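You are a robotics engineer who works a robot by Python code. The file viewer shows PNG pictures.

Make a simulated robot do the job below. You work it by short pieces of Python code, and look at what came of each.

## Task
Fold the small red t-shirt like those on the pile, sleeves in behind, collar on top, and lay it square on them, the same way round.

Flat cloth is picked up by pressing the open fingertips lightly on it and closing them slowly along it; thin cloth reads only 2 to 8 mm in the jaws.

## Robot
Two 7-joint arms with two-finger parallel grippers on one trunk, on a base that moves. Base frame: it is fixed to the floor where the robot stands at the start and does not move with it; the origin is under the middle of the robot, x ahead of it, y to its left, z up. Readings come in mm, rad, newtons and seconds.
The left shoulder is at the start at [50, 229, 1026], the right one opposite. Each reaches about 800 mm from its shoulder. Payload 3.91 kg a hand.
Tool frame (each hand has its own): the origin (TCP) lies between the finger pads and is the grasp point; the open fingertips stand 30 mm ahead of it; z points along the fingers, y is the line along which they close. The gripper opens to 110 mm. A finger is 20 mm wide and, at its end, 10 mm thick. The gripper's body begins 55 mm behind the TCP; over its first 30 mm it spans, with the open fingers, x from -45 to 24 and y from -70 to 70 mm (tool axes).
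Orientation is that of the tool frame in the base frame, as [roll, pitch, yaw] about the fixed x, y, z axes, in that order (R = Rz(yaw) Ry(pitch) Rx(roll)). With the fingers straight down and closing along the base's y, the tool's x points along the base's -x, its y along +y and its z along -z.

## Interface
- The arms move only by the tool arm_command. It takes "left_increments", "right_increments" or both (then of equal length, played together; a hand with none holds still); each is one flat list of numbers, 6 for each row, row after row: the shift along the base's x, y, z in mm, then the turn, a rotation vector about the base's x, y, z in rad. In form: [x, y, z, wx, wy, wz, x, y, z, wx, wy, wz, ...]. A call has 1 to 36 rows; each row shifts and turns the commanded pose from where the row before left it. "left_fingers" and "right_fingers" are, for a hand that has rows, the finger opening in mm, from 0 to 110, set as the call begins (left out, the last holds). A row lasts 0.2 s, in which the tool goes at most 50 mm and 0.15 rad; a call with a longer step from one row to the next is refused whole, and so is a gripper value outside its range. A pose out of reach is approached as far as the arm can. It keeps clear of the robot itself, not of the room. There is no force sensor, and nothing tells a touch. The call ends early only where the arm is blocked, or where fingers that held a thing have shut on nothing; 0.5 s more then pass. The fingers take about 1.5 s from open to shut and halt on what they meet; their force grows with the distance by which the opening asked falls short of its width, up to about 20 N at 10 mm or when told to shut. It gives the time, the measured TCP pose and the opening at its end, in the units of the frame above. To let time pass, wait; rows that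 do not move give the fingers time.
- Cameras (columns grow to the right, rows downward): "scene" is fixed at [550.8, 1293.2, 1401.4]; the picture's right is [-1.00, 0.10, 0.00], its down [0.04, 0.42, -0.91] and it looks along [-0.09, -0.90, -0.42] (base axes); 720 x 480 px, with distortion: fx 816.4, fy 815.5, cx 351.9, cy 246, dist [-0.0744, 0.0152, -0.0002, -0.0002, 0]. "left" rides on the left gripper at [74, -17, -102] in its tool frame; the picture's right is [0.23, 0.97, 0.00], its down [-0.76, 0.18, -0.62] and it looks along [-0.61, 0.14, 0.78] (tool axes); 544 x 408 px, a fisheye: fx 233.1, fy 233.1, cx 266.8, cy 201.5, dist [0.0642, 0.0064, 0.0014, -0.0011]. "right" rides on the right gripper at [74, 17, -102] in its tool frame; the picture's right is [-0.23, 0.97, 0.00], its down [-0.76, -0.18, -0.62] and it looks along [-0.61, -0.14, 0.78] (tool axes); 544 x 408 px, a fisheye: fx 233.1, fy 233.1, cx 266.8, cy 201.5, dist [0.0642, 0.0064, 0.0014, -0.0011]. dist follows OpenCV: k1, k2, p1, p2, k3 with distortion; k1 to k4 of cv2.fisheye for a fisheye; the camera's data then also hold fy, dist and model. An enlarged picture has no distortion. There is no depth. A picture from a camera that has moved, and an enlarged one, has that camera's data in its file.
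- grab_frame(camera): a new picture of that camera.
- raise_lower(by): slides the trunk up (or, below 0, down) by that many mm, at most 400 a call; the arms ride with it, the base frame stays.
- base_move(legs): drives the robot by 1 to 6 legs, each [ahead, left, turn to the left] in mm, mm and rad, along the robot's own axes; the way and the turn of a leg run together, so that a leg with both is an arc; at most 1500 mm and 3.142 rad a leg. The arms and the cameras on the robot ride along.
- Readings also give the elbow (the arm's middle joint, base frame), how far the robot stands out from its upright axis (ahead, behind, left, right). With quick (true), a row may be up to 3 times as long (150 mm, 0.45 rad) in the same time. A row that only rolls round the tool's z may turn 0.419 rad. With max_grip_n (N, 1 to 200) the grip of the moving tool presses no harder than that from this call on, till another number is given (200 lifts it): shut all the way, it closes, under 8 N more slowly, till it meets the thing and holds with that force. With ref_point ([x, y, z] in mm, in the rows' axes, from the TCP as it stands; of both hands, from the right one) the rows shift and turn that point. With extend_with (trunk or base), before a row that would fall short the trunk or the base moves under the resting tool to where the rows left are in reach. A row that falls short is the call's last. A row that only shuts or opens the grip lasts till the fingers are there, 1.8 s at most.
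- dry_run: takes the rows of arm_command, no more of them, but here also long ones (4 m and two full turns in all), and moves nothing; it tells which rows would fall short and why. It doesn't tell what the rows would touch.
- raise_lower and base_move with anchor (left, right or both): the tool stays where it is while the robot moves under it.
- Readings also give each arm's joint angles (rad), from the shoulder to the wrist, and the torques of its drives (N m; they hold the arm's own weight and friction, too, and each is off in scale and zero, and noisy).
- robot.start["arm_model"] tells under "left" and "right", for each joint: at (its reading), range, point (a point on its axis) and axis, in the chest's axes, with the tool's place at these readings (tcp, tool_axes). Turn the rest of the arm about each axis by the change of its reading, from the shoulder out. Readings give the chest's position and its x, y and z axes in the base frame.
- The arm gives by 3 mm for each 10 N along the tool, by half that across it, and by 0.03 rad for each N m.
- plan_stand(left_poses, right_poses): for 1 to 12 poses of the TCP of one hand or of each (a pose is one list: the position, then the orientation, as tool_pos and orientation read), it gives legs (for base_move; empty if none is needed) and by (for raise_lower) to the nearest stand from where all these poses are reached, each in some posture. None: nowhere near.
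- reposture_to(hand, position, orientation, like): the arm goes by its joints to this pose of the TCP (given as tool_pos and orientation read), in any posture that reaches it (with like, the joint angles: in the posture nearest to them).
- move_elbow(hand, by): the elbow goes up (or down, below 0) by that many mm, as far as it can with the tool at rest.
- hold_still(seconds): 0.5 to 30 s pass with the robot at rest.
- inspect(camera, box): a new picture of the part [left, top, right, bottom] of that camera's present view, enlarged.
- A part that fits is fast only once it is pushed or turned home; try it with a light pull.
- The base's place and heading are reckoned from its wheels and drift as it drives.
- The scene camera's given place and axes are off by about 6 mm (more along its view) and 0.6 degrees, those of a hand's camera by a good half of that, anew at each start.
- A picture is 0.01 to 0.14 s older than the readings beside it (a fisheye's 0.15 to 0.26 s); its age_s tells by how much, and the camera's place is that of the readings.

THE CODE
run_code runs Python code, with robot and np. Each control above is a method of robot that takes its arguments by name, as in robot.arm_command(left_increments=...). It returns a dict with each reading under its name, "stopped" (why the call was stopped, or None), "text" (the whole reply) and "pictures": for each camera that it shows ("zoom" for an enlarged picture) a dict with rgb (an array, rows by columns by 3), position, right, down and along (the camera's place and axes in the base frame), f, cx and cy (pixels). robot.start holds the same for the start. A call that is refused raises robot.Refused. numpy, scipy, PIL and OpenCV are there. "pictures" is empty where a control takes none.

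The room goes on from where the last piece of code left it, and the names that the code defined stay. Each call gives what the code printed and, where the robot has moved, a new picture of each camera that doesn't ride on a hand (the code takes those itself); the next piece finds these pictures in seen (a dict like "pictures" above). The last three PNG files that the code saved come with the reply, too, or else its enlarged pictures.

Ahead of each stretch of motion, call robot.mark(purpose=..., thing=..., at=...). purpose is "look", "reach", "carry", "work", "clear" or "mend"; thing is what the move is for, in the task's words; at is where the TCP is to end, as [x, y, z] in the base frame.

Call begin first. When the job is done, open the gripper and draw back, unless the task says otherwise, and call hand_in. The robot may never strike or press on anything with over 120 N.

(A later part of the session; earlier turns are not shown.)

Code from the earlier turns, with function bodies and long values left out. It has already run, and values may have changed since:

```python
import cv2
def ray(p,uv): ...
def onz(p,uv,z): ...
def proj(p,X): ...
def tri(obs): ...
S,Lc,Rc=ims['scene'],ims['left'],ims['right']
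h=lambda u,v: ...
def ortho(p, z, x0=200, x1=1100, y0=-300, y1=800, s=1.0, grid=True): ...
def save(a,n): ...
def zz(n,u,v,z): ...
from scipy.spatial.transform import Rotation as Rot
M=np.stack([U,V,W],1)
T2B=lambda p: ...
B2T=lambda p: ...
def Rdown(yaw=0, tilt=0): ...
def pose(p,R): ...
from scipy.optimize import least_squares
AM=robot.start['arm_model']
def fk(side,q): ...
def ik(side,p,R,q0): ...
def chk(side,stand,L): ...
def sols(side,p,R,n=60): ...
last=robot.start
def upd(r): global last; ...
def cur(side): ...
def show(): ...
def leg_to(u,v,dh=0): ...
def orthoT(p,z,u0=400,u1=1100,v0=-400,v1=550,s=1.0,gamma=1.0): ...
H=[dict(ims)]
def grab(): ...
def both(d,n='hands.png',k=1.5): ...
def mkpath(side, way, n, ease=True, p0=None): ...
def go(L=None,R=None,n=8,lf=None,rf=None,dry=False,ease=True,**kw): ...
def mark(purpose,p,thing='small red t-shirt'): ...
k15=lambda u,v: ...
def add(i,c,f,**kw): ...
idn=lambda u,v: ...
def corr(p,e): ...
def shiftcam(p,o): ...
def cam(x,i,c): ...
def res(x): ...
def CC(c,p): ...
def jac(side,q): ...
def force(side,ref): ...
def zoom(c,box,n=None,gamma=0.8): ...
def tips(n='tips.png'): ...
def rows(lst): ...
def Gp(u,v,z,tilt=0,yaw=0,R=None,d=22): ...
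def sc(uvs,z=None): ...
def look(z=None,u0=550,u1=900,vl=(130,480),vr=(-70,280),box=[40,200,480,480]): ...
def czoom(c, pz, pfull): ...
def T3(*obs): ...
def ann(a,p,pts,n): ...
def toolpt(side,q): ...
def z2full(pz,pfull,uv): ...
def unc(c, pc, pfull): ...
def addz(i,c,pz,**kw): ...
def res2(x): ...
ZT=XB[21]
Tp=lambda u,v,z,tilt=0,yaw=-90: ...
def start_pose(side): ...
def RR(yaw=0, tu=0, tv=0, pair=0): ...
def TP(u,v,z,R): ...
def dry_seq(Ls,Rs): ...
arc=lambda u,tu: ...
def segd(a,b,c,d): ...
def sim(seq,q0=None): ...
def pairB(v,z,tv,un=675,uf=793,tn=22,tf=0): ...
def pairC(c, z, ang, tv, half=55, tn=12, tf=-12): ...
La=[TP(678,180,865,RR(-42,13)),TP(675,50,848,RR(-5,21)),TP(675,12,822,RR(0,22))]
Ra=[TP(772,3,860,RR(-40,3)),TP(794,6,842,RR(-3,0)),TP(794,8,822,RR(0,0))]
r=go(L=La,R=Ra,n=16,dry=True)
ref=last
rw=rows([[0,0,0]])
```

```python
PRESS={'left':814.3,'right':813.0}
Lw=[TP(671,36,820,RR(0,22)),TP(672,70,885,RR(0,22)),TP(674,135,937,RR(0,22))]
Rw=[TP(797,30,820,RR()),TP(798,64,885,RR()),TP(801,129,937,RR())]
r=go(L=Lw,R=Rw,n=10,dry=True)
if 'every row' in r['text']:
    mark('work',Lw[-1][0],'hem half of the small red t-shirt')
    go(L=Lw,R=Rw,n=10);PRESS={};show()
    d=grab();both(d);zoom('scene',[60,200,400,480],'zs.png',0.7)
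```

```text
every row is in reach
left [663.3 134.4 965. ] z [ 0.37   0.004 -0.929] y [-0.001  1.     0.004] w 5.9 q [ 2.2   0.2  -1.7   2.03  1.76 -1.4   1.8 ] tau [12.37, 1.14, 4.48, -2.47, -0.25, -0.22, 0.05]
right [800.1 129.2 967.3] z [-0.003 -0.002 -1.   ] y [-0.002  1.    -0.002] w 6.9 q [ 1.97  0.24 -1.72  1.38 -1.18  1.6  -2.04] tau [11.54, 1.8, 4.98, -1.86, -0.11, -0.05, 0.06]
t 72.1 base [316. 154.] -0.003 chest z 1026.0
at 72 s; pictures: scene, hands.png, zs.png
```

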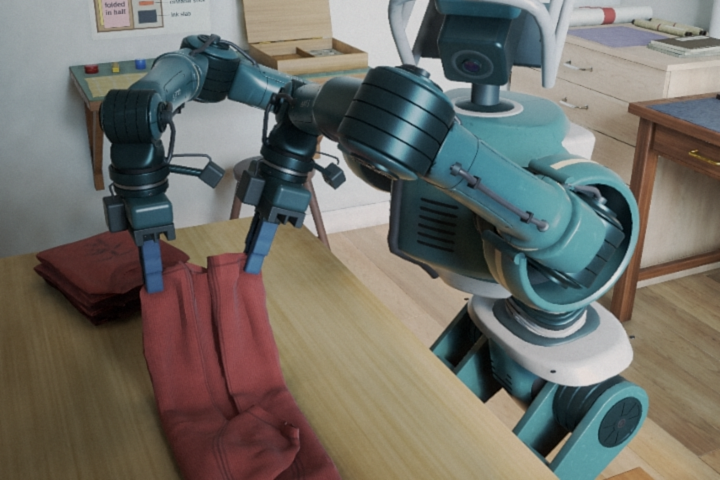

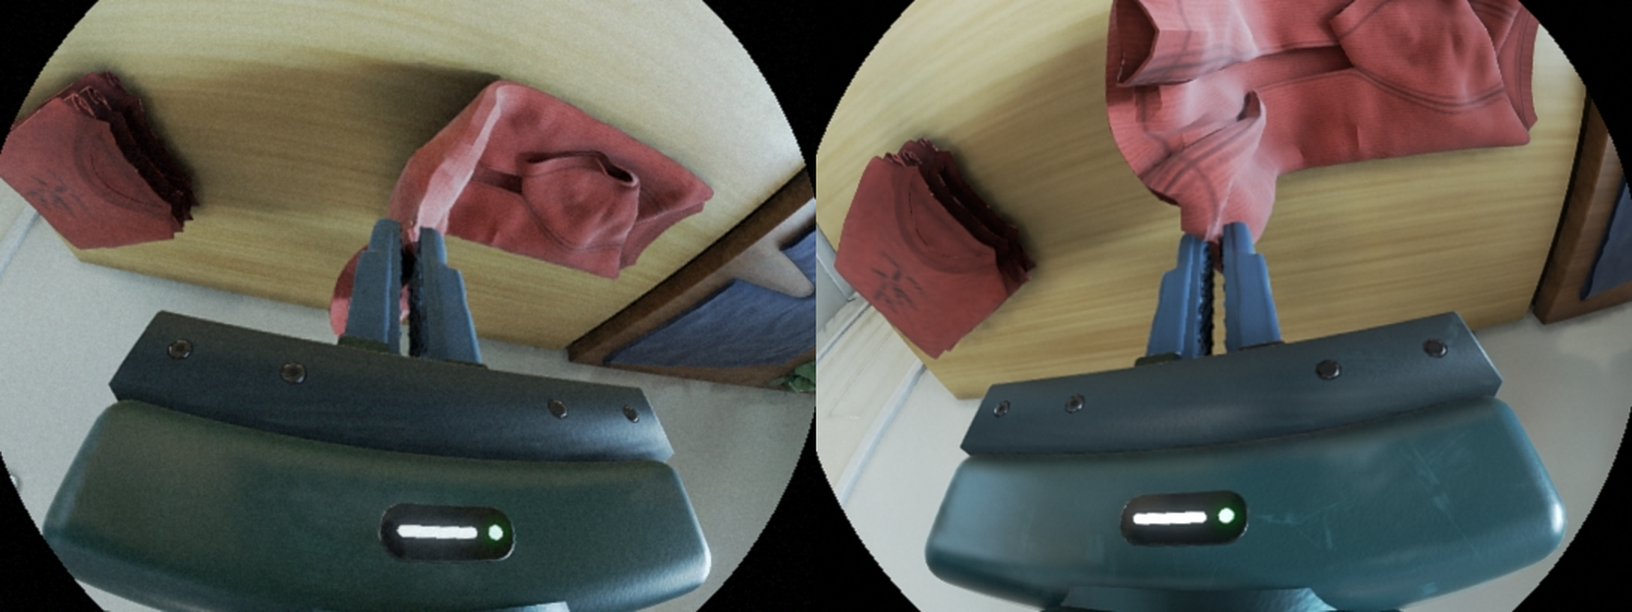

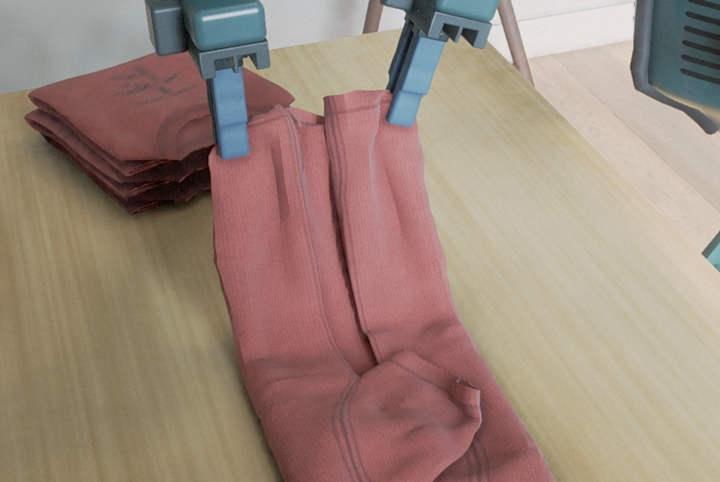

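```python
mark('work',[660,294,965],'hem half of the small red t-shirt')
upd(robot.base_move(legs=[[-6.,160.,0.]]));show()
d=look(ZT+8,600,900,(130,480),(130,480),[60,200,400,480])
```

```text
left [657.9 295.2 965.1] z [ 0.37   0.006 -0.929] y [-0.005  1.     0.004] w 5.9 q [ 2.2   0.2  -1.7   2.03  1.76 -1.4   1.8 ] tau [12.34, 1.26, 4.45, -2.67, -0.32, -0.23, 0.01]
right [795.2 289.7 967. ] z [-0.003 -0.002 -1.   ] y [-0.002  1.    -0.002] w 6.9 q [ 1.97  0.24 -1.72  1.38 -1.18  1.6  -2.04] tau [11.4, 1.75, 5.14, -1.73, -0.03, -0.03, -0.01]
t 74.7 base [311. 317.] 0.001 chest z 1026.2
at 75 s; pictures: scene, hands.png, zs.png, o.png
```

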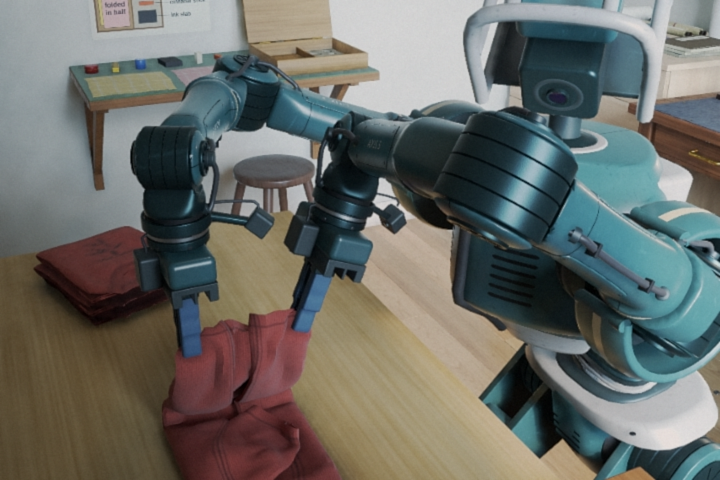

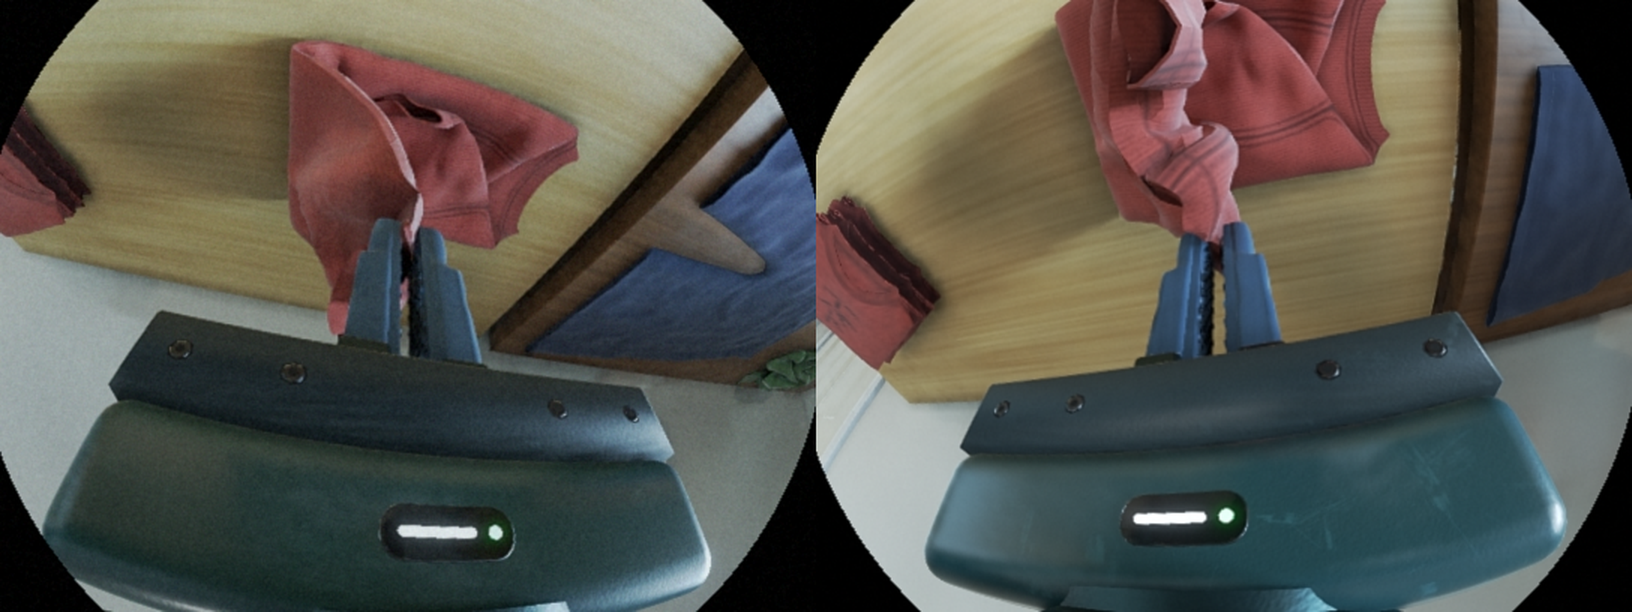

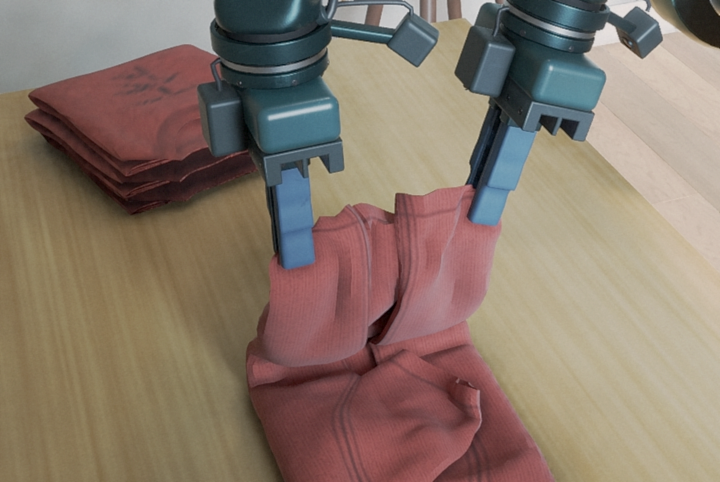

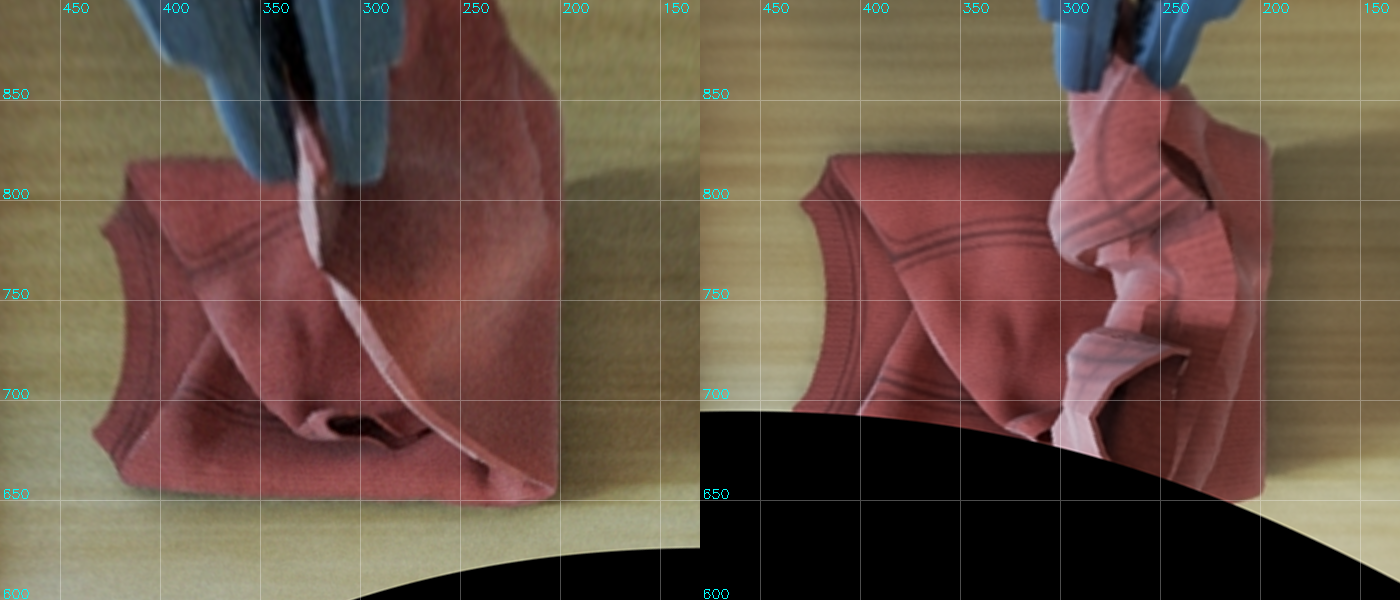

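```python
Lw=[TP(672,345,892,RR(0,21,-8)),TP(674,374,845,RR(0,20,-15)),TP(674,384,812,RR(0,20,-20))]
Rw=[TP(799,340,892,RR(0,0,-8)),TP(801,369,845,RR(0,0,-15)),TP(801,379,812,RR(0,0,-20))]
r=go(L=Lw,R=Rw,n=9,dry=True)
if 'every row' in r['text']:
    mark('work',Lw[-1][0],'hem half of the small red t-shirt')
    go(L=Lw,R=Rw,n=9);show()
    d=look(ZT+12,600,900,(130,480),(130,480),[60,280,400,480])
```

```text
every row is in reach
left [663.8 393.4 837.9] z [ 0.343 -0.319 -0.884] y [-0.001  0.941 -0.339] w 5.0 q [ 1.88  0.75 -1.98  2.42  1.14 -1.    1.88] tau [12.44, -0.18, 4.4, -0.17, -0.25, 0.18, -0.05]
right [801.4 389.  840.6] z [ 0.003 -0.343 -0.94 ] y [-0.004  0.94  -0.343] w 6.6 q [ 1.75 -0.31 -1.94  0.85 -1.32  1.68 -2.05] tau [11.64, 1.76, 3.35, -1.8, -0.13, 0.25, 0.03]
t 77.3 base [311. 317.] 0.001 chest z 1026.3
at 78 s; pictures: scene, hands.png, zs.png, o.png
```

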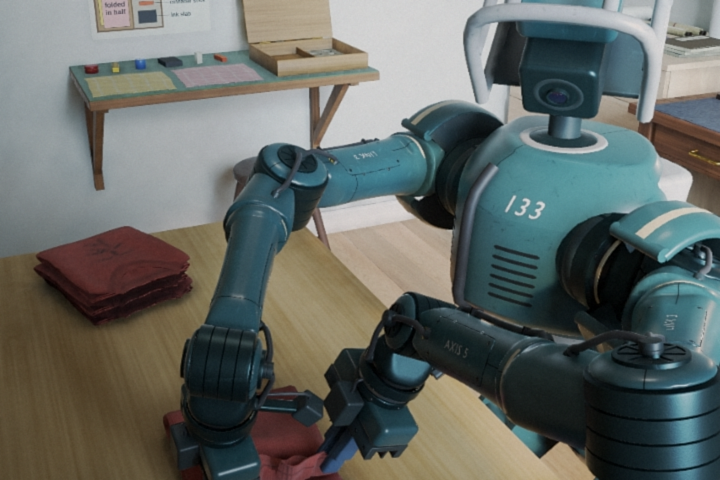

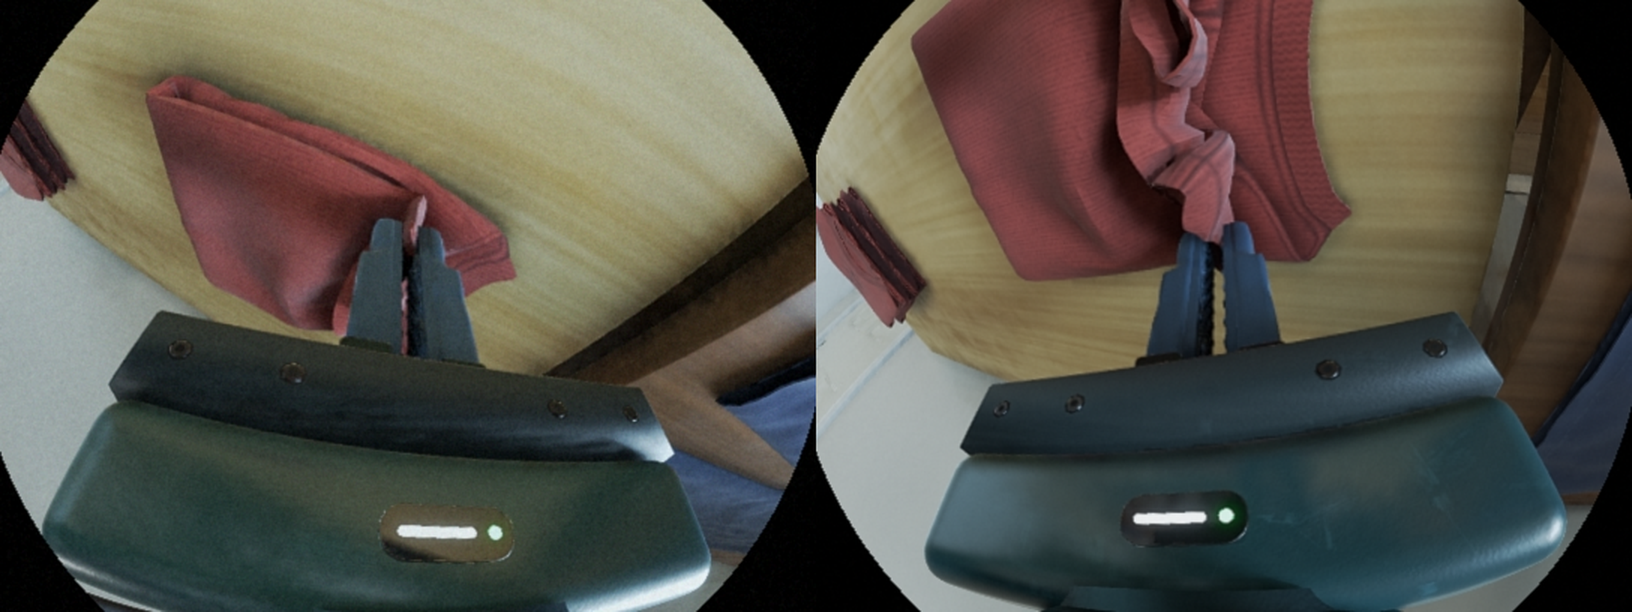

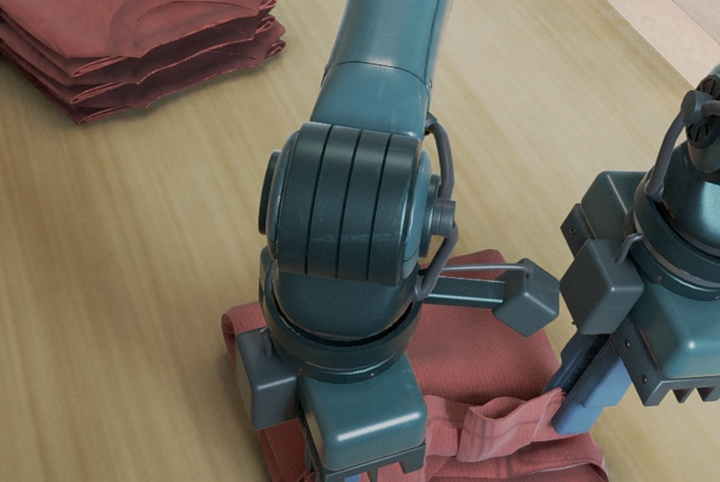

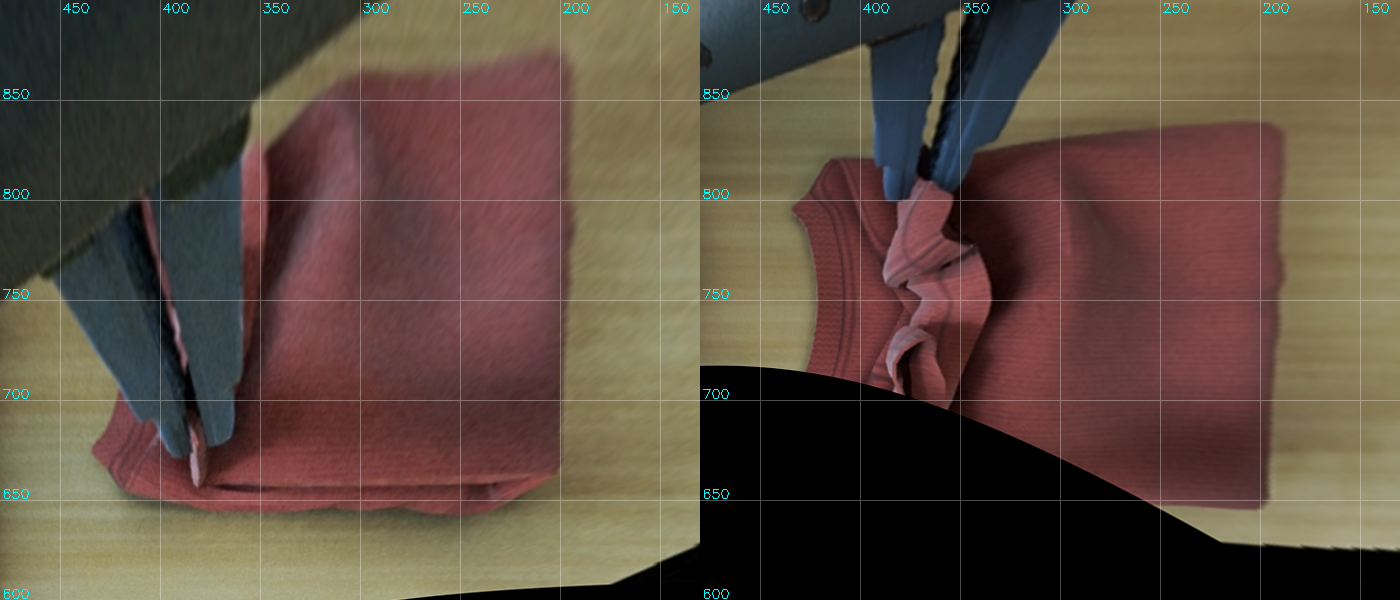

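```python
print(len(H))
def crop(p,box,k=6):
    a=p['rgb'][box[1]:box[3],box[0]:box[2]];a=cv2.resize(a,None,fx=k,fy=k,interpolation=cv2.INTER_CUBIC);return (255*(a/255.)**0.7).astype(np.uint8)
iA=len(H)-3
save(np.hstack([crop(H[7]['right'],[15,100,215,290],4),crop(H[iA]['right'],[0,70,200,260],4)]),'z1.png')
a,pz=zoom('scene',[20,210,210,337],'z2.png',0.7);PZ=czoom('scene',pz,H[-1]['scene'])
zoom('left',[80,35,180,115],'z3.png',0.7);
```

```text
19
at 78 s; pictures: z1.png, z2.png, z3.png
```

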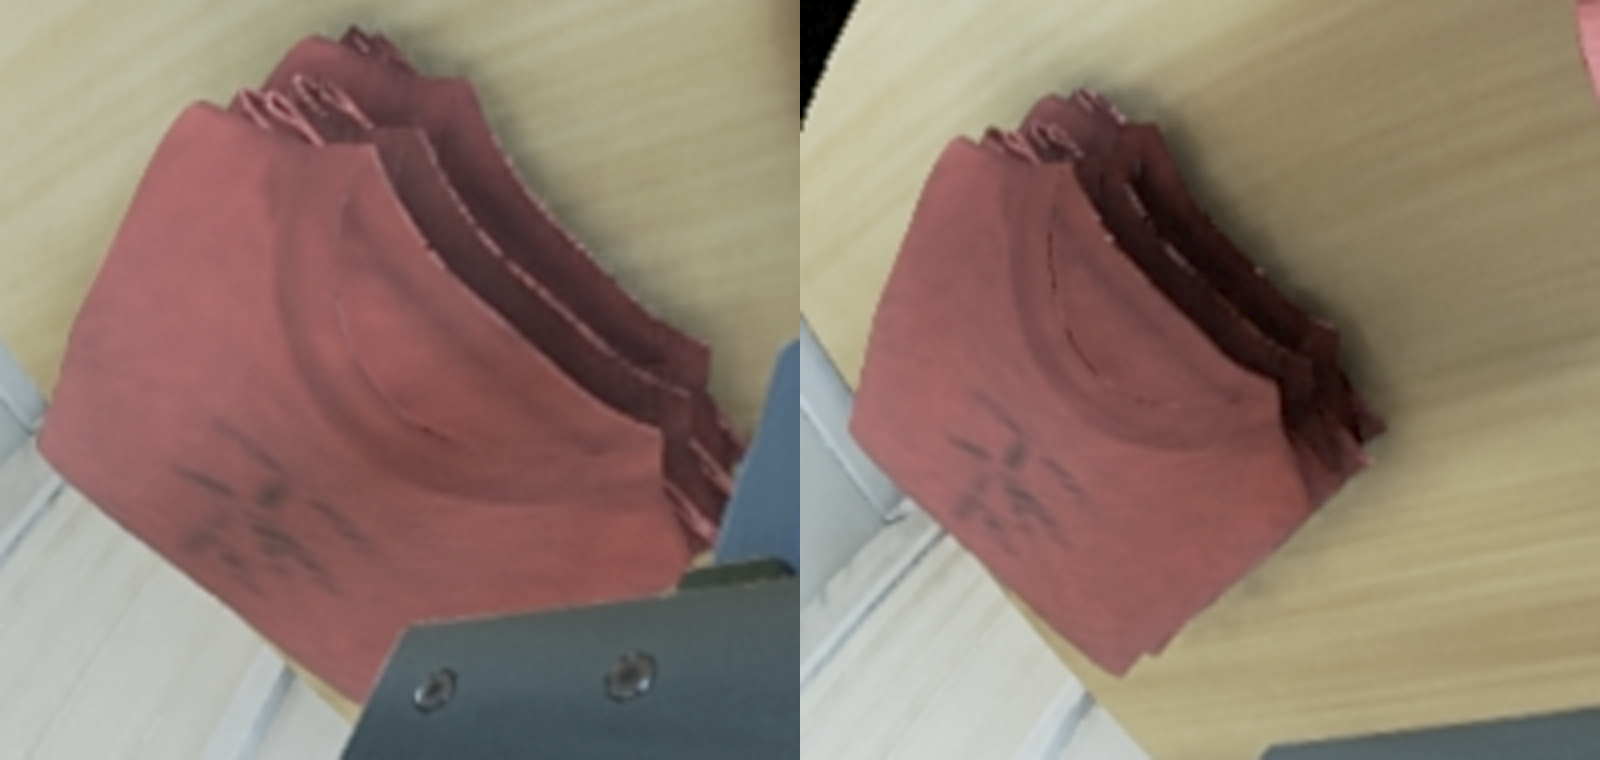

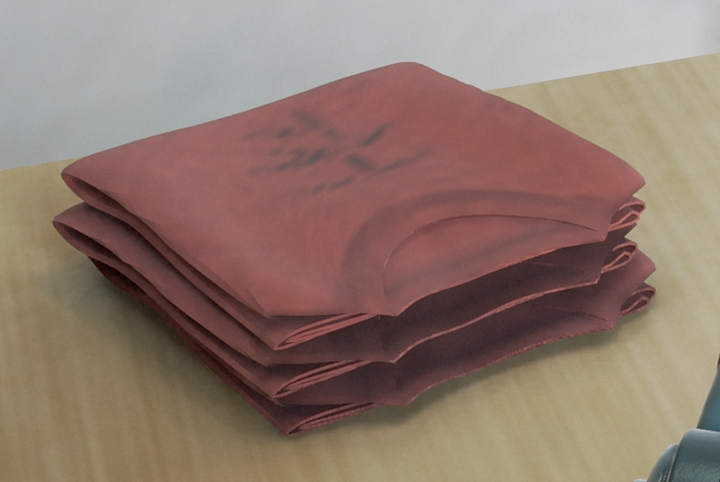

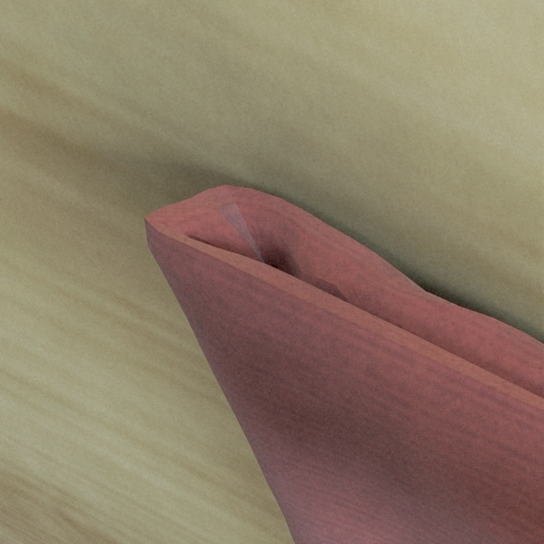

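```python
A=CC('right',H[7]['right']);B=CC('right',H[iA]['right'])
fa=lambda u,v:((u+.5)/4-.5+15,(v+.5)/4-.5+100);fb=lambda u,v:((u-800+.5)/4-.5,(v+.5)/4-.5+70)
PILE={'tipN':T3((A,fa(374,145)),(B,fb(1070,164)),(PZ,(605,240))),
'tipF':T3((A,fa(660,430)),(B,fb(1276,381)),(PZ,(395,316))),
'shN':T3((A,fa(197,100)),(B,fb(960,138)),(PZ,(645,183))),
'shF':T3((B,fb(1312,512)),(PZ,(267,317))),
'foN':T3((A,fa(37,442)),(B,fb(849,428)),(PZ,(412,62))),
'foF':T3((B,fb(1120,679)),(PZ,(61,174))),
'print':T3((A,fa(270,492)),(B,fb(1017,452)),(PZ,(357,162)))}
for k,v in PILE.items():print(k,v)
g=lambda k:PILE[k][0]
print('width',np.linalg.norm(g('shN')-g('shF')),np.linalg.norm(g('foN')-g('foF')))
ct=(g('tipN')+g('tipF'))/2;cs=(g('shN')+g('shF'))/2;cf=(g('foN')+g('foF'))/2;print(ct,cs,cf,np.linalg.norm((ct-cf)[:2]),np.degrees(np.arctan2(*(cs-cf)[[1,0]])),np.degrees(np.arctan2(*(g('foF')-g('foN'))[[1,0]])),np.degrees(np.arctan2(*(g('shF')-g('shN'))[[1,0]])))
d=H[-1]
print('fold near',T3((CC('left',d['left']),k15(146,94)),(CC('right',d['right']),k15(912,38)),(CC('scene',d['scene']),(296,389))))
print('fold far',T3((CC('left',d['left']),k15(208,280)),(CC('right',d['right']),k15(1020,275)),(CC('scene',d['scene']),(164,417))))
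```

```text
tipN (array([ 719., -105.,  833.]), [0.8, 1.3, 2.1])
tipF (array([811., -73., 832.]), [0.6, 1.0, 0.8])
shN (array([ 693., -141.,  838.]), [0.8, 1.9, 2.2])
shF (array([858., -84., 838.]), [1.2, 1.2])
foN (array([ 760., -305.,  841.]), [1.2, 1.2, 1.2])
foF (array([ 920., -257.,  837.]), [0.5, 0.5])
print (array([ 801., -210.,  838.]), [0.7, 1.3, 1.0])
width 174.56803831171388 167.09278859364338
[765.  -89.  832.5] [ 775.5 -112.5  838. ] [ 840. -281.  839.] 206.1286006356226 110.94631209008509 16.69924423399362 19.057704510128328
fold near (array([652., 226., 808.]), [1.0, 3.3, 3.7])
fold far (array([818., 231., 815.]), [1.2, 1.0, 0.2])
at 78 s; pictures: none, as the robot has not moved
```

```python
mark('clear',TP(674,410,865,RR(0,16,0))[0],'hem half of the small red t-shirt')
go(L=[TP(673,388,803,RR(0,20,-20))],R=[TP(802,384,803,RR(0,0,-19))],n=2)
go(L=[TP(673,393,803,RR(0,20,-19))],R=[TP(802,389,803,RR(0,0,-18))],n=2,lf=18,rf=18)
Lw=[TP(673,420,804,RR(0,20,-12)),TP(673,432,820,RR(0,19,-7)),TP(676,390,872,RR(0,16,0))]
Rw=[TP(802,416,804,RR(0,0,-11)),TP(802,428,820,RR(0,-1,-6)),TP(800,386,872,RR(0,-5,0))]
r=go(L=Lw,R=Rw,n=9,dry=True)
if 'every row' in r['text']: go(L=Lw,R=Rw,n=9)
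show()
d=look(ZT+15,600,900,(130,480),(130,480),[60,280,400,480])
```

```text
every row is in reach
left [668.3 390.2 901.3] z [ 0.273 -0.001 -0.962] y [ 0.     1.    -0.001] w 18.2 q [ 2.12  0.51 -1.88  2.24  1.66 -1.29  1.68] tau [12.48, 0.2, 4.47, -1.34, -0.34, 0.04, -0.04]
right [801.6 386.4 902.5] z [-0.084  0.002 -0.996] y [0.    1.    0.002] w 17.8 q [ 1.81 -0.07 -1.73  1.04 -1.2   1.58 -2.05] tau [12.28, 1.49, 4.41, -1.66, 0.03, 0.13, 0.0]
t 82.3 base [311. 317.] 0.001 chest z 1025.0
at 82 s; pictures: scene, hands.png, zs.png, o.png
```

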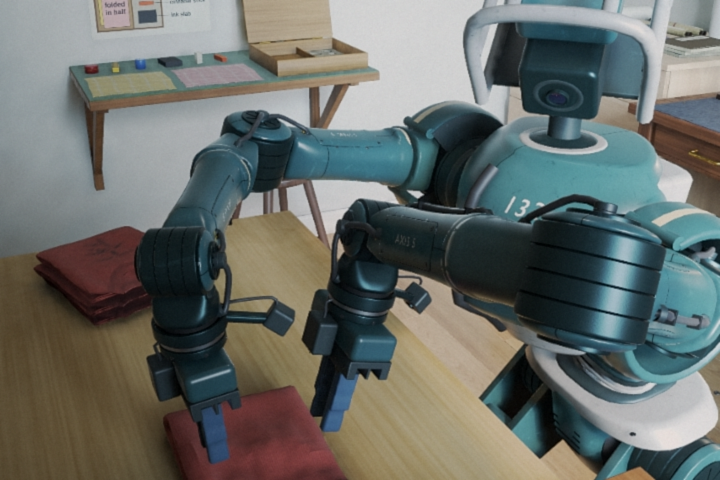

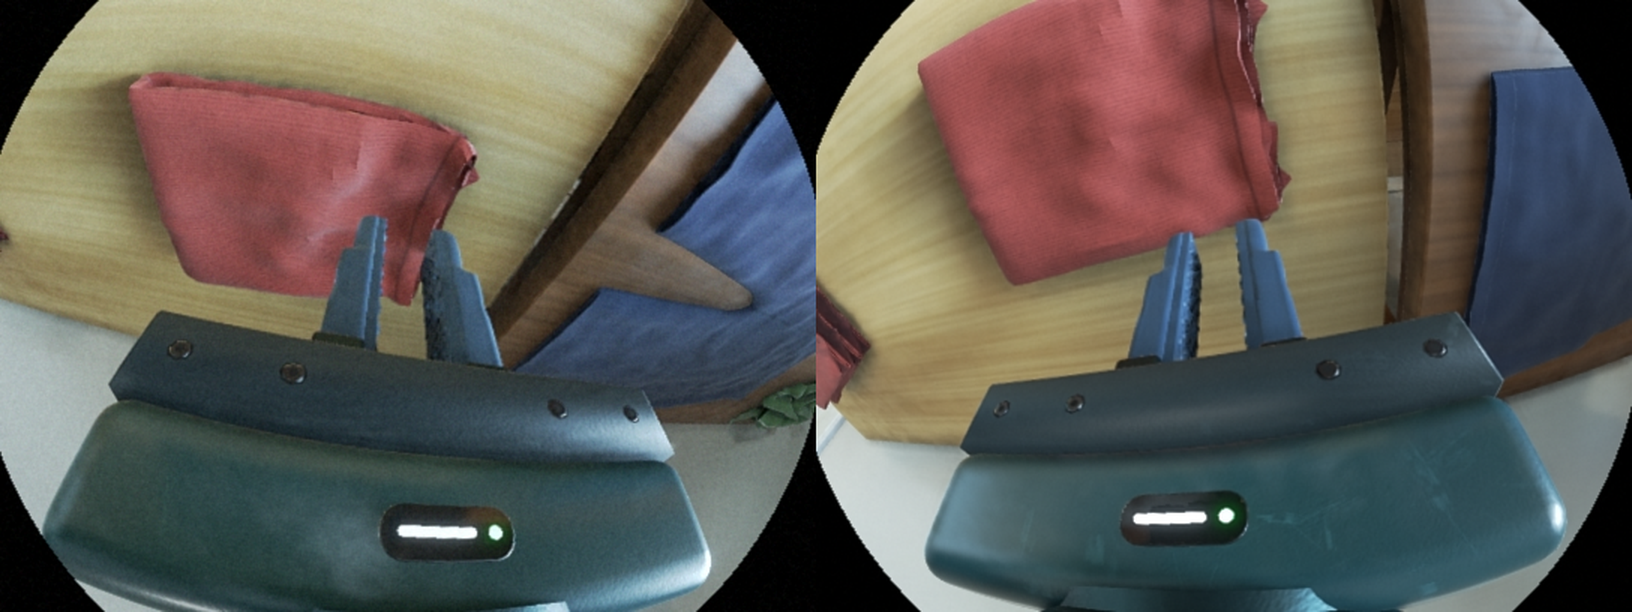

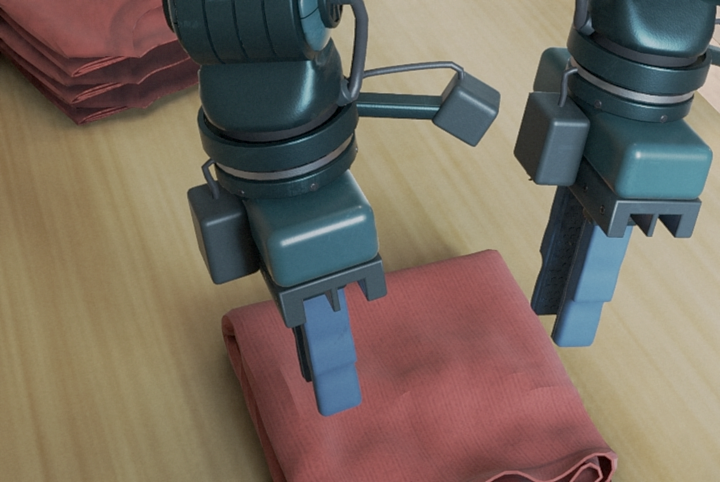

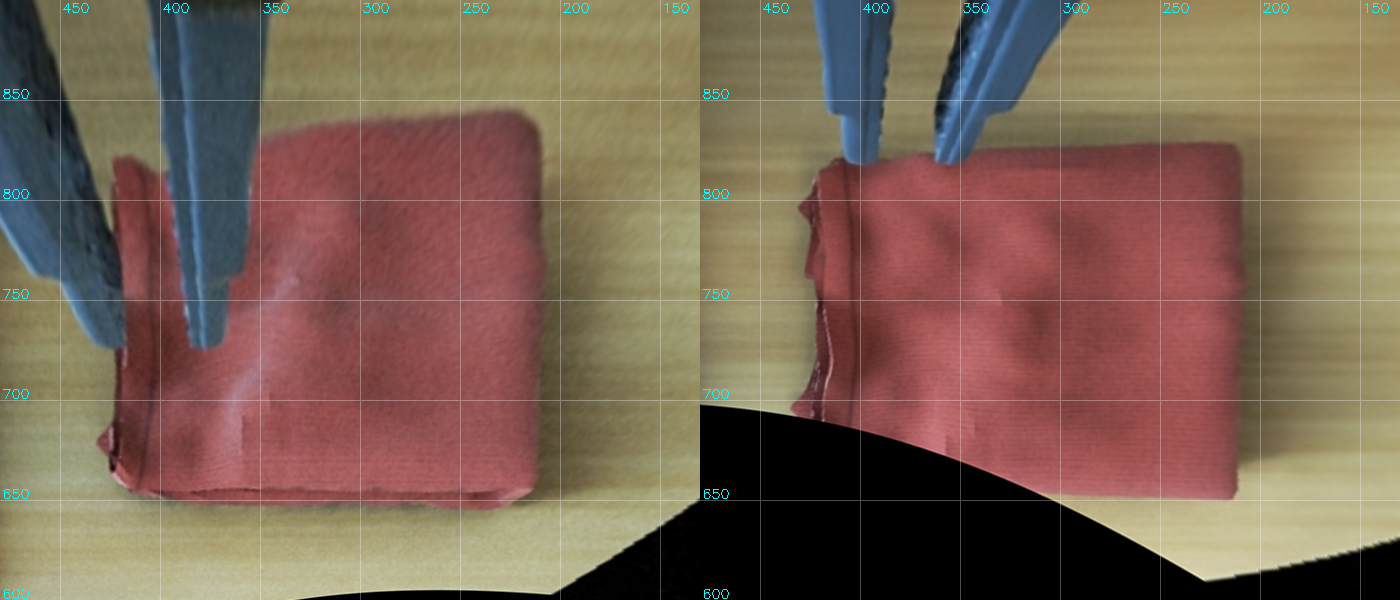

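```python
def onv(p,uv,v):
    dd=B2T(ray(p,uv)[0]);o=B2T(p['position']);return (o+dd*(v-o[1])/dd[1]).round(0)
SS=CC('scene',S)
print('hip outer',[onv(SS,(617,423),154+y)-[316,154,0] for y in(150,180)],[onv(SS,(687,344),155+y)-[192,155,0] for y in(150,180)])
print('stool',B2T(onz(SS,[(274,168)],480)).round(0),B2T(onz(SS,[(330,250)],0)).round(0))
print('knee',tri([(CC('left',H[0]['left']),h(380,25)),(CC('right',H[0]['right']),h(590,45))]),tri([(CC('left',H[0]['left']),h(205,25)),(CC('right',H[0]['right']),h(400,100))]))
a=H[0]['scene']['rgb'];im=cv2.resize(a[200:480,400:720],None,fx=3,fy=3,interpolation=cv2.INTER_CUBIC)
for x in (-100,0,100,200):
    for z in (400,500,600,700,800):
        uv=(proj(SS,[x,100,z])[0]-[400,200])*3;uv=tuple(int(t) for t in uv);cv2.circle(im,uv,3,(255,255,0),-1);cv2.putText(im,f'{x},{z}',uv,0,0.45,(255,0,0),1)
save(im,'z1.png')
zoom('right',[400,0,544,110],'z2.png',0.7);
```

```text
hip outer [array([-148.,  150.,  652.]), array([-117.,  180.,  682.])] [array([-139.,  150.,  761.]), array([-103.,  180.,  787.])]
stool [[   97. -1471.   480.]] [[ -214. -1731.     0.]]
knee (array([175.7, 151. , 432.9]), [1.8, 1.8]) (array([ 185.1, -148.8,  416.5]), [1.0, 1.0])
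at 82 s; pictures: z1.png, z2.png
```

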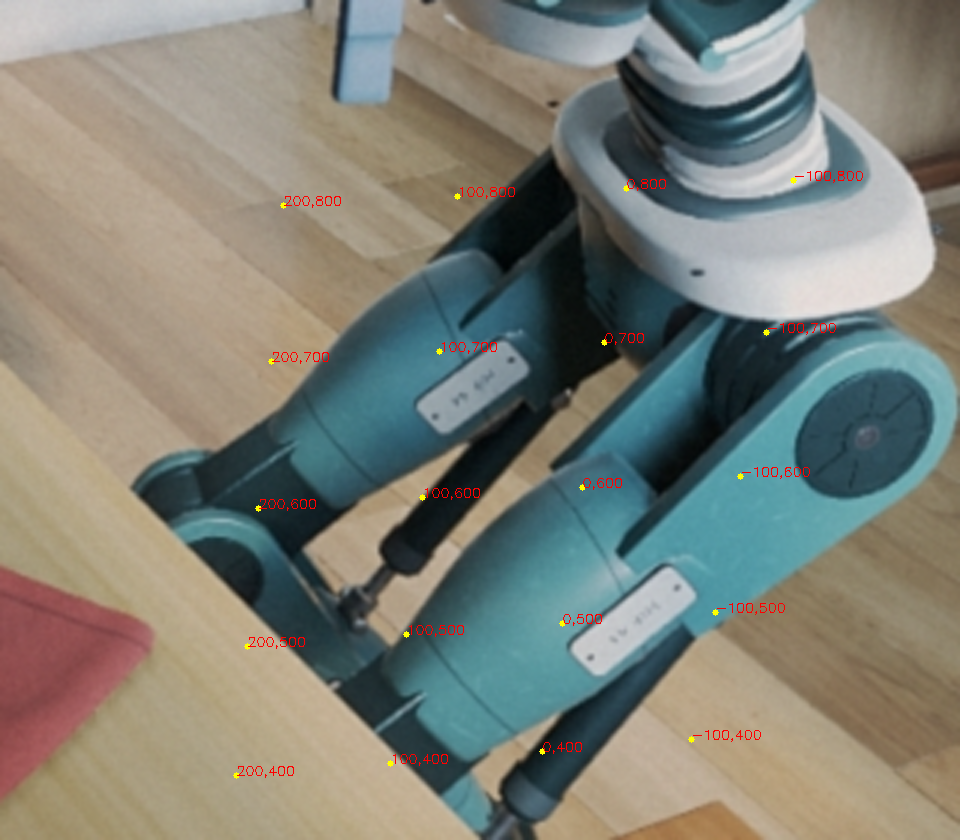

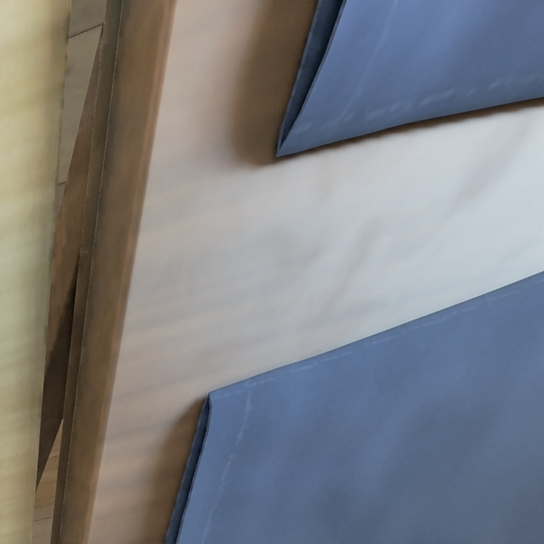

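```python
ANG=-161.;CD=np.array([np.cos(np.radians(109)),np.sin(np.radians(109))]);CF=np.array([840.,-281.])
HALF=58
def pairC(c,z,ang,tv,tn=13,tf=-13,half=None):
    half=HALF if half is None else half
    a=np.radians(ang);dv=np.array([np.cos(a),np.sin(a)])*half
    return TP(c[0]-dv[0],c[1]-dv[1],z,RR(0,tn,tv,ang)),TP(c[0]+dv[0],c[1]+dv[1],z,RR(0,tf,tv,ang))
LAY=[pairC(CF+CD*212,1055,ANG,-15,4,-22),pairC(CF+CD*170,995,ANG,-22,4,-22),pairC(CF+CD*100,925,ANG,-33,4,-22),pairC(CF+CD*20,856,ANG,-45,4,-22)]
def ikm(side,p,R,q0):
    rg=np.array(AM[side]['range']);lo,hi=rg[:,0],rg[:,1];q0=np.clip(q0,lo+.03,hi-.03)
    def f(q):
        a,b,P=fk(side,q);m=np.minimum(q-lo,hi-q)
        return np.r_[a-p,200*Rot.from_matrix(b@R.T).as_rotvec(),0.5*(q-q0),8*np.maximum(0,0.4-m)]
    s=least_squares(f,q0,bounds=(lo+.02,hi-.02),max_nfev=25);q=s.x;m=np.minimum(q-lo,hi-q);m[3]=min(hi[3]-q[3],(q[3]-0.25)*0.6)
    return q,np.linalg.norm(s.fun[:6]),m.min()
def score(st,path):
    Rb=Rot.from_rotvec([0,0,np.radians(st[3])]).as_matrix();o=np.array(st[:3],float);worst=9
    for i,s,q in((0,'left',np.array([2.3,.6,-2.2,1.2,2.2,-1.7,-2.0])),(1,'right',np.array([2.1,0,-1.8,1.2,-1,1.3,.6]))):
        for w in path:
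            q,e,m=ikm(s,Rb.T@(w[i][0]-o),Rb.T@M.T@w[i][1],q);worst=min(worst,m if e<1.5 else -e/100)
    return worst
import time,itertools
t=time.time();out=[]
for v0,hd,cz in itertools.product((-200,-270,-340),(-15,-25,-35),(1110,1180)):
    out.append((round(score((305,v0,cz,hd),[LAY[0],LAY[-1]]),2),v0,hd,cz))
print(sorted(out)[::-1],time.time()-t)
```

```text
[(np.float64(-0.12), -200, -35, 1110), (np.float64(-0.14), -200, -35, 1180), (np.float64(-0.19), -200, -25, 1110), (np.float64(-0.2), -270, -15, 1110), (np.float64(-0.21), -270, -25, 1110), (np.float64(-0.23), -270, -25, 1180), (np.float64(-0.29), -200, -25, 1180), (np.float64(-0.3), -270, -15, 1180), (np.float64(-0.33), -340, -15, 1110), (np.float64(-0.34), -340, -15, 1180), (np.float64(-0.49), -200, -15, 1110), (np.float64(-0.58), -200, -15, 1180), (np.float64(-0.6), -270, -35, 1110), (np.float64(-0.64), -270, -35, 1180), (np.float64(-0.73), -340, -25, 1110), (np.float64(-0.76), -340, -25, 1180), (np.float64(-1.12), -340, -35, 1110), (np.float64(-1.18), -340, -35, 1180)] 1.7780306339263916
at 82 s; pictures: none, as the robot has not moved
```

```python
def lay(t0,t1,tn,tf): return [pairC(CF+CD*212,1055,ANG,t0,tn,tf),pairC(CF+CD*20,856,ANG,t1,tn,tf)]
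t=time.time()
for cfg in [(-25,-40,-4,-30),(-25,-40,4,-22),(-25,-35,0,-26),(-28,-45,-6,-32)]:
    out=[]
    for v0,hd,cz in itertools.product((-130,-190,-250,-310),(-10,-20,-30,-40),(1060,1120)):
        out.append((float(round(score((305,v0,cz,hd),lay(*cfg)),2)),v0,hd,cz))
    print(cfg,sorted(out)[::-1][:6])
print(time.time()-t)
```

```text
(-25, -40, -4, -30) [(0.15, -250, -20, 1120), (0.1, -190, -30, 1120), (0.09, -310, -10, 1060), (0.08, -250, -20, 1060), (0.08, -310, -10, 1120), (0.03, -130, -40, 1120)]
(-25, -40, 4, -22) [(0.04, -190, -30, 1120), (0.02, -130, -40, 1120), (0.02, -190, -30, 1060), (-0.02, -250, -20, 1060), (-0.04, -250, -20, 1120), (-0.05, -130, -40, 1060)]
(-25, -35, 0, -26) [(0.14, -250, -20, 1120), (0.1, -310, -10, 1120), (0.1, -310, -10, 1060), (0.08, -190, -30, 1120), (0.05, -250, -20, 1060), (0.02, -130, -40, 1120)]
(-28, -45, -6, -32) [(0.07, -250, -20, 1120), (0.06, -190, -30, 1120), (0.04, -310, -20, 1120), (0.03, -310, -10, 1060), (0.02, -130, -40, 1120), (0.02, -130, -40, 1060)]
12.748355388641357
at 82 s; pictures: none, as the robot has not moved
```

```python
def sim2(seq,q=None):
    q={s:np.array(last[s+'_joint angles']) for s in('left','right')} if q is None else q
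    for st,L,R in seq:
        Rb=Rot.from_rotvec([0,0,np.radians(st[3])]).as_matrix();o=np.array(st[:3],float);caps={};txt=''
        for s,w in(('left',L),('right',R)):
            q[s],e,_=ikm(s,Rb.T@(w[0]-o),Rb.T@M.T@w[1],q[s]);p,Rt,P=fk(s,q[s])
            rg=np.array(AM[s]['range']);mg=np.minimum(q[s]-rg[:,0],rg[:,1]-q[s])
            txt+=f' {s[0]} {np.round(w[0]).astype(int)} e={e:.0f} q={q[s].round(1)} j{mg.argmin()+1}:{mg.min():.2f} |'
            sy=-17 if s=='left' else 17
            caps[s]=[(P[1],P[3],60),(P[3],P[5],50),(P[5],p-Rt[:,2]*110,48),(p+Rt@[-10,-35,-80],p+Rt@[-10,35,-80],36),(p+Rt@[40,sy,-125],p+Rt@[78,sy,-108],22)]
        dm=min((segd(a,b,c,d)-r-r2,i,j) for i,(a,b,r) in enumerate(caps['left']) for j,(c,d,r2) in enumerate(caps['right']))
        print(txt,'gap %.0f'%dm[0],dm[1:])
    return q
TN,TF=-1,-26
pc=lambda c,z,ang,tv:pairC(c,z,ang,tv,TN,TF)
s2=(311,157,1026,0);s2h=(311,157,1120,0);s3=(305,-250,1120,-20)
seq=[(s2,*pc((736,222),845,0,35)),(s2,*pc((736,245),806,0,45)),(s2,*pc((730,250),860,0,30)),(s2,*pc((720,265),915,0,12)),(s2h,*pc((720,265),1009,0,12)),
 (s2h,*pc((690,285),1015,-30,0)),(s2h,*pc((675,330),1025,-65,-5)),(s2h,*pc((675,390),1040,-100,-12)),(s2h,*pc((691,470),1050,-141,-22)),
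 (s3,*pc(CF+CD*208,1050,ANG,-22)),(s3,*pc(CF+CD*170,995,ANG,-26)),(s3,*pc(CF+CD*100,925,ANG,-32)),(s3,*pc(CF+CD*20,856,ANG,-38))]
sim2(seq);
```

```text
l [679 205 870] e=0 q=[ 2.1 -0.  -2.1  1.7  2.1 -1.6  1.5] j2:0.35 | r [807 207 867] e=0 q=[ 1.5  0.1 -1.5  1.  -0.9  1.5 -2.5] j6:0.50 | gap 34 (1, 1)
 l [679 224 827] e=0 q=[ 2.  -0.1 -2.2  1.7  2.  -1.7  1.5] j2:0.28 | r [807 226 825] e=0 q=[ 1.3  0.1 -1.3  0.9 -1.1  1.5 -2.6] j7:0.39 | gap 24 (1, 1)
 l [673 235 886] e=0 q=[ 2.1  0.1 -2.1  1.8  2.  -1.6  1.5] j6:0.40 | r [801 237 883] e=0 q=[ 1.5  0.  -1.4  0.9 -1.1  1.6 -2.4] j6:0.40 | gap 35 (2, 4)
 l [663 259 944] e=0 q=[ 2.2  0.4 -1.9  2.   2.1 -1.5  1.4] j6:0.48 | r [791 259 941] e=0 q=[ 1.8 -0.3 -1.9  0.6 -0.6  1.8 -2.4] j2:0.14 | gap 35 (2, 4)
 l [ 663  259 1038] e=0 q=[ 2.2  0.4 -1.9  2.   2.1 -1.5  1.4] j6:0.48 | r [ 791  259 1035] e=0 q=[ 1.8 -0.3 -1.9  0.6 -0.6  1.8 -2.4] j2:0.14 | gap 35 (2, 4)
 l [ 640  314 1045] e=0 q=[ 2.2  0.8 -1.8  2.2  2.  -1.5  0.8] j4:0.32 | r [ 752  249 1042] e=0 q=[ 1.9 -0.  -1.8  1.  -0.7  1.5 -1.6] j2:0.36 | gap 35 (2, 4)
 l [ 653  383 1055] e=0 q=[ 2.3  1.  -1.9  2.1  2.1 -1.6 -0.1] j4:0.39 | r [ 707  267 1052] e=0 q=[ 2.1  0.1 -1.9  1.4 -0.6  1.1 -0.9] j2:0.46 | gap 35 (2, 4)
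 l [ 691  446 1069] e=0 q=[ 2.4  0.9 -2.2  1.9  2.1 -1.7 -1. ] j6:0.29 | r [ 668  319 1066] e=0 q=[ 2.2 -0.  -1.9  1.6 -0.6  0.9 -0.1] j2:0.39 | gap 35 (2, 4)
 l [ 743  497 1078] e=0 q=[ 2.4  0.8 -2.3  1.6  2.  -1.8 -1.9] j6:0.17 | r [ 642  417 1075] e=0 q=[ 2.2 -0.2 -1.7  1.5 -1.1  0.8  1.1] j2:0.17 | gap 35 (2, 4)
 l [ 830  -76 1078] e=0 q=[ 2.4  0.8 -2.3  1.6  2.  -1.8 -1.9] j6:0.17 | r [ 708 -117 1075] e=0 q=[ 2.  -0.2 -1.6  1.5 -1.4  1.   1.2] j2:0.17 | gap 35 (2, 4)
 l [ 843 -114 1022] e=0 q=[ 2.2  0.7 -2.3  1.5  1.9 -1.8 -1.8] j6:0.24 | r [ 721 -155 1019] e=0 q=[ 1.8 -0.1 -1.6  1.6 -1.6  0.9  1.2] j2:0.30 | gap 35 (2, 4)
 l [ 867 -183  950] e=0 q=[ 1.9  0.4 -2.2  1.2  1.9 -1.7 -1.8] j6:0.26 | r [ 745 -223  948] e=0 q=[ 1.6  0.1 -1.7  1.6 -1.6  0.8  1. ] j2:0.52 | gap 35 (2, 4)
 l [ 894 -261  880] e=0 q=[ 1.6 -0.  -2.2  0.5  1.9 -1.9 -2. ] j6:0.15 | r [ 772 -301  877] e=0 q=[ 1.3  0.3 -1.6  1.5 -1.4  0.7  0.6] j2:0.69 | gap 35 (2, 4)
at 82 s; pictures: none, as the robot has not moved
```

```python
L,R=pc((736,212),838,0,42)
mark('reach',L[0],'fold of the folded small red t-shirt')
upd(robot.base_move(legs=[[-2.,-160.,0.]]));show()
L1,R1=pc((736,210),858,0,22)
r=go(L=[L1,L],R=[R1,R],n=9,dry=True)
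if 'every row' in r['text']:
    go(L=[L1,L],R=[R1,R],n=9,lf=46,rf=46);show()
d=grab();both(d);zoom('scene',[100,280,400,480],'zs.png',0.7);tips()
```

```text
left [666.1 228.8 901.3] z [ 0.273 -0.002 -0.962] y [ 0.001  1.    -0.002] w 18.2 q [ 2.12  0.51 -1.88  2.24  1.65 -1.29  1.68] tau [12.29, 0.13, 4.46, -1.51, -0.25, 0.01, -0.04]
right [799.7 225.2 902.3] z [-0.084 -0.    -0.996] y [ 0.  1. -0.] w 17.8 q [ 1.81 -0.08 -1.73  1.04 -1.2   1.58 -2.05] tau [12.16, 1.61, 4.46, -1.76, 0.01, 0.13, 0.01]
t 84.4 base [311. 156.] -0.002 chest z 1024.9
every row is in reach
left [678.4 191.7 860.2] z [-0.017  0.669 -0.743] y [-0.001  0.743  0.669] w 45.9 q [ 1.98 -0.11 -2.06  1.61  1.99 -1.8   1.51] tau [14.32, 2.14, 3.93, -1.69, -0.11, -0.78, -0.08]
right [807.4 193.4 857.8] z [-0.437  0.604 -0.667] y [-0.003  0.74   0.672] w 45.5 q [ 1.42  0.21 -1.43  1.01 -0.92  1.46 -2.57] tau [13.54, -0.23, 4.84, 1.53, 0.5, -0.01, 0.06]
t 86.8 base [311. 155.] -0.002 chest z 1024.9
at 87 s; pictures: scene, hands.png, zs.png, tips.png
```

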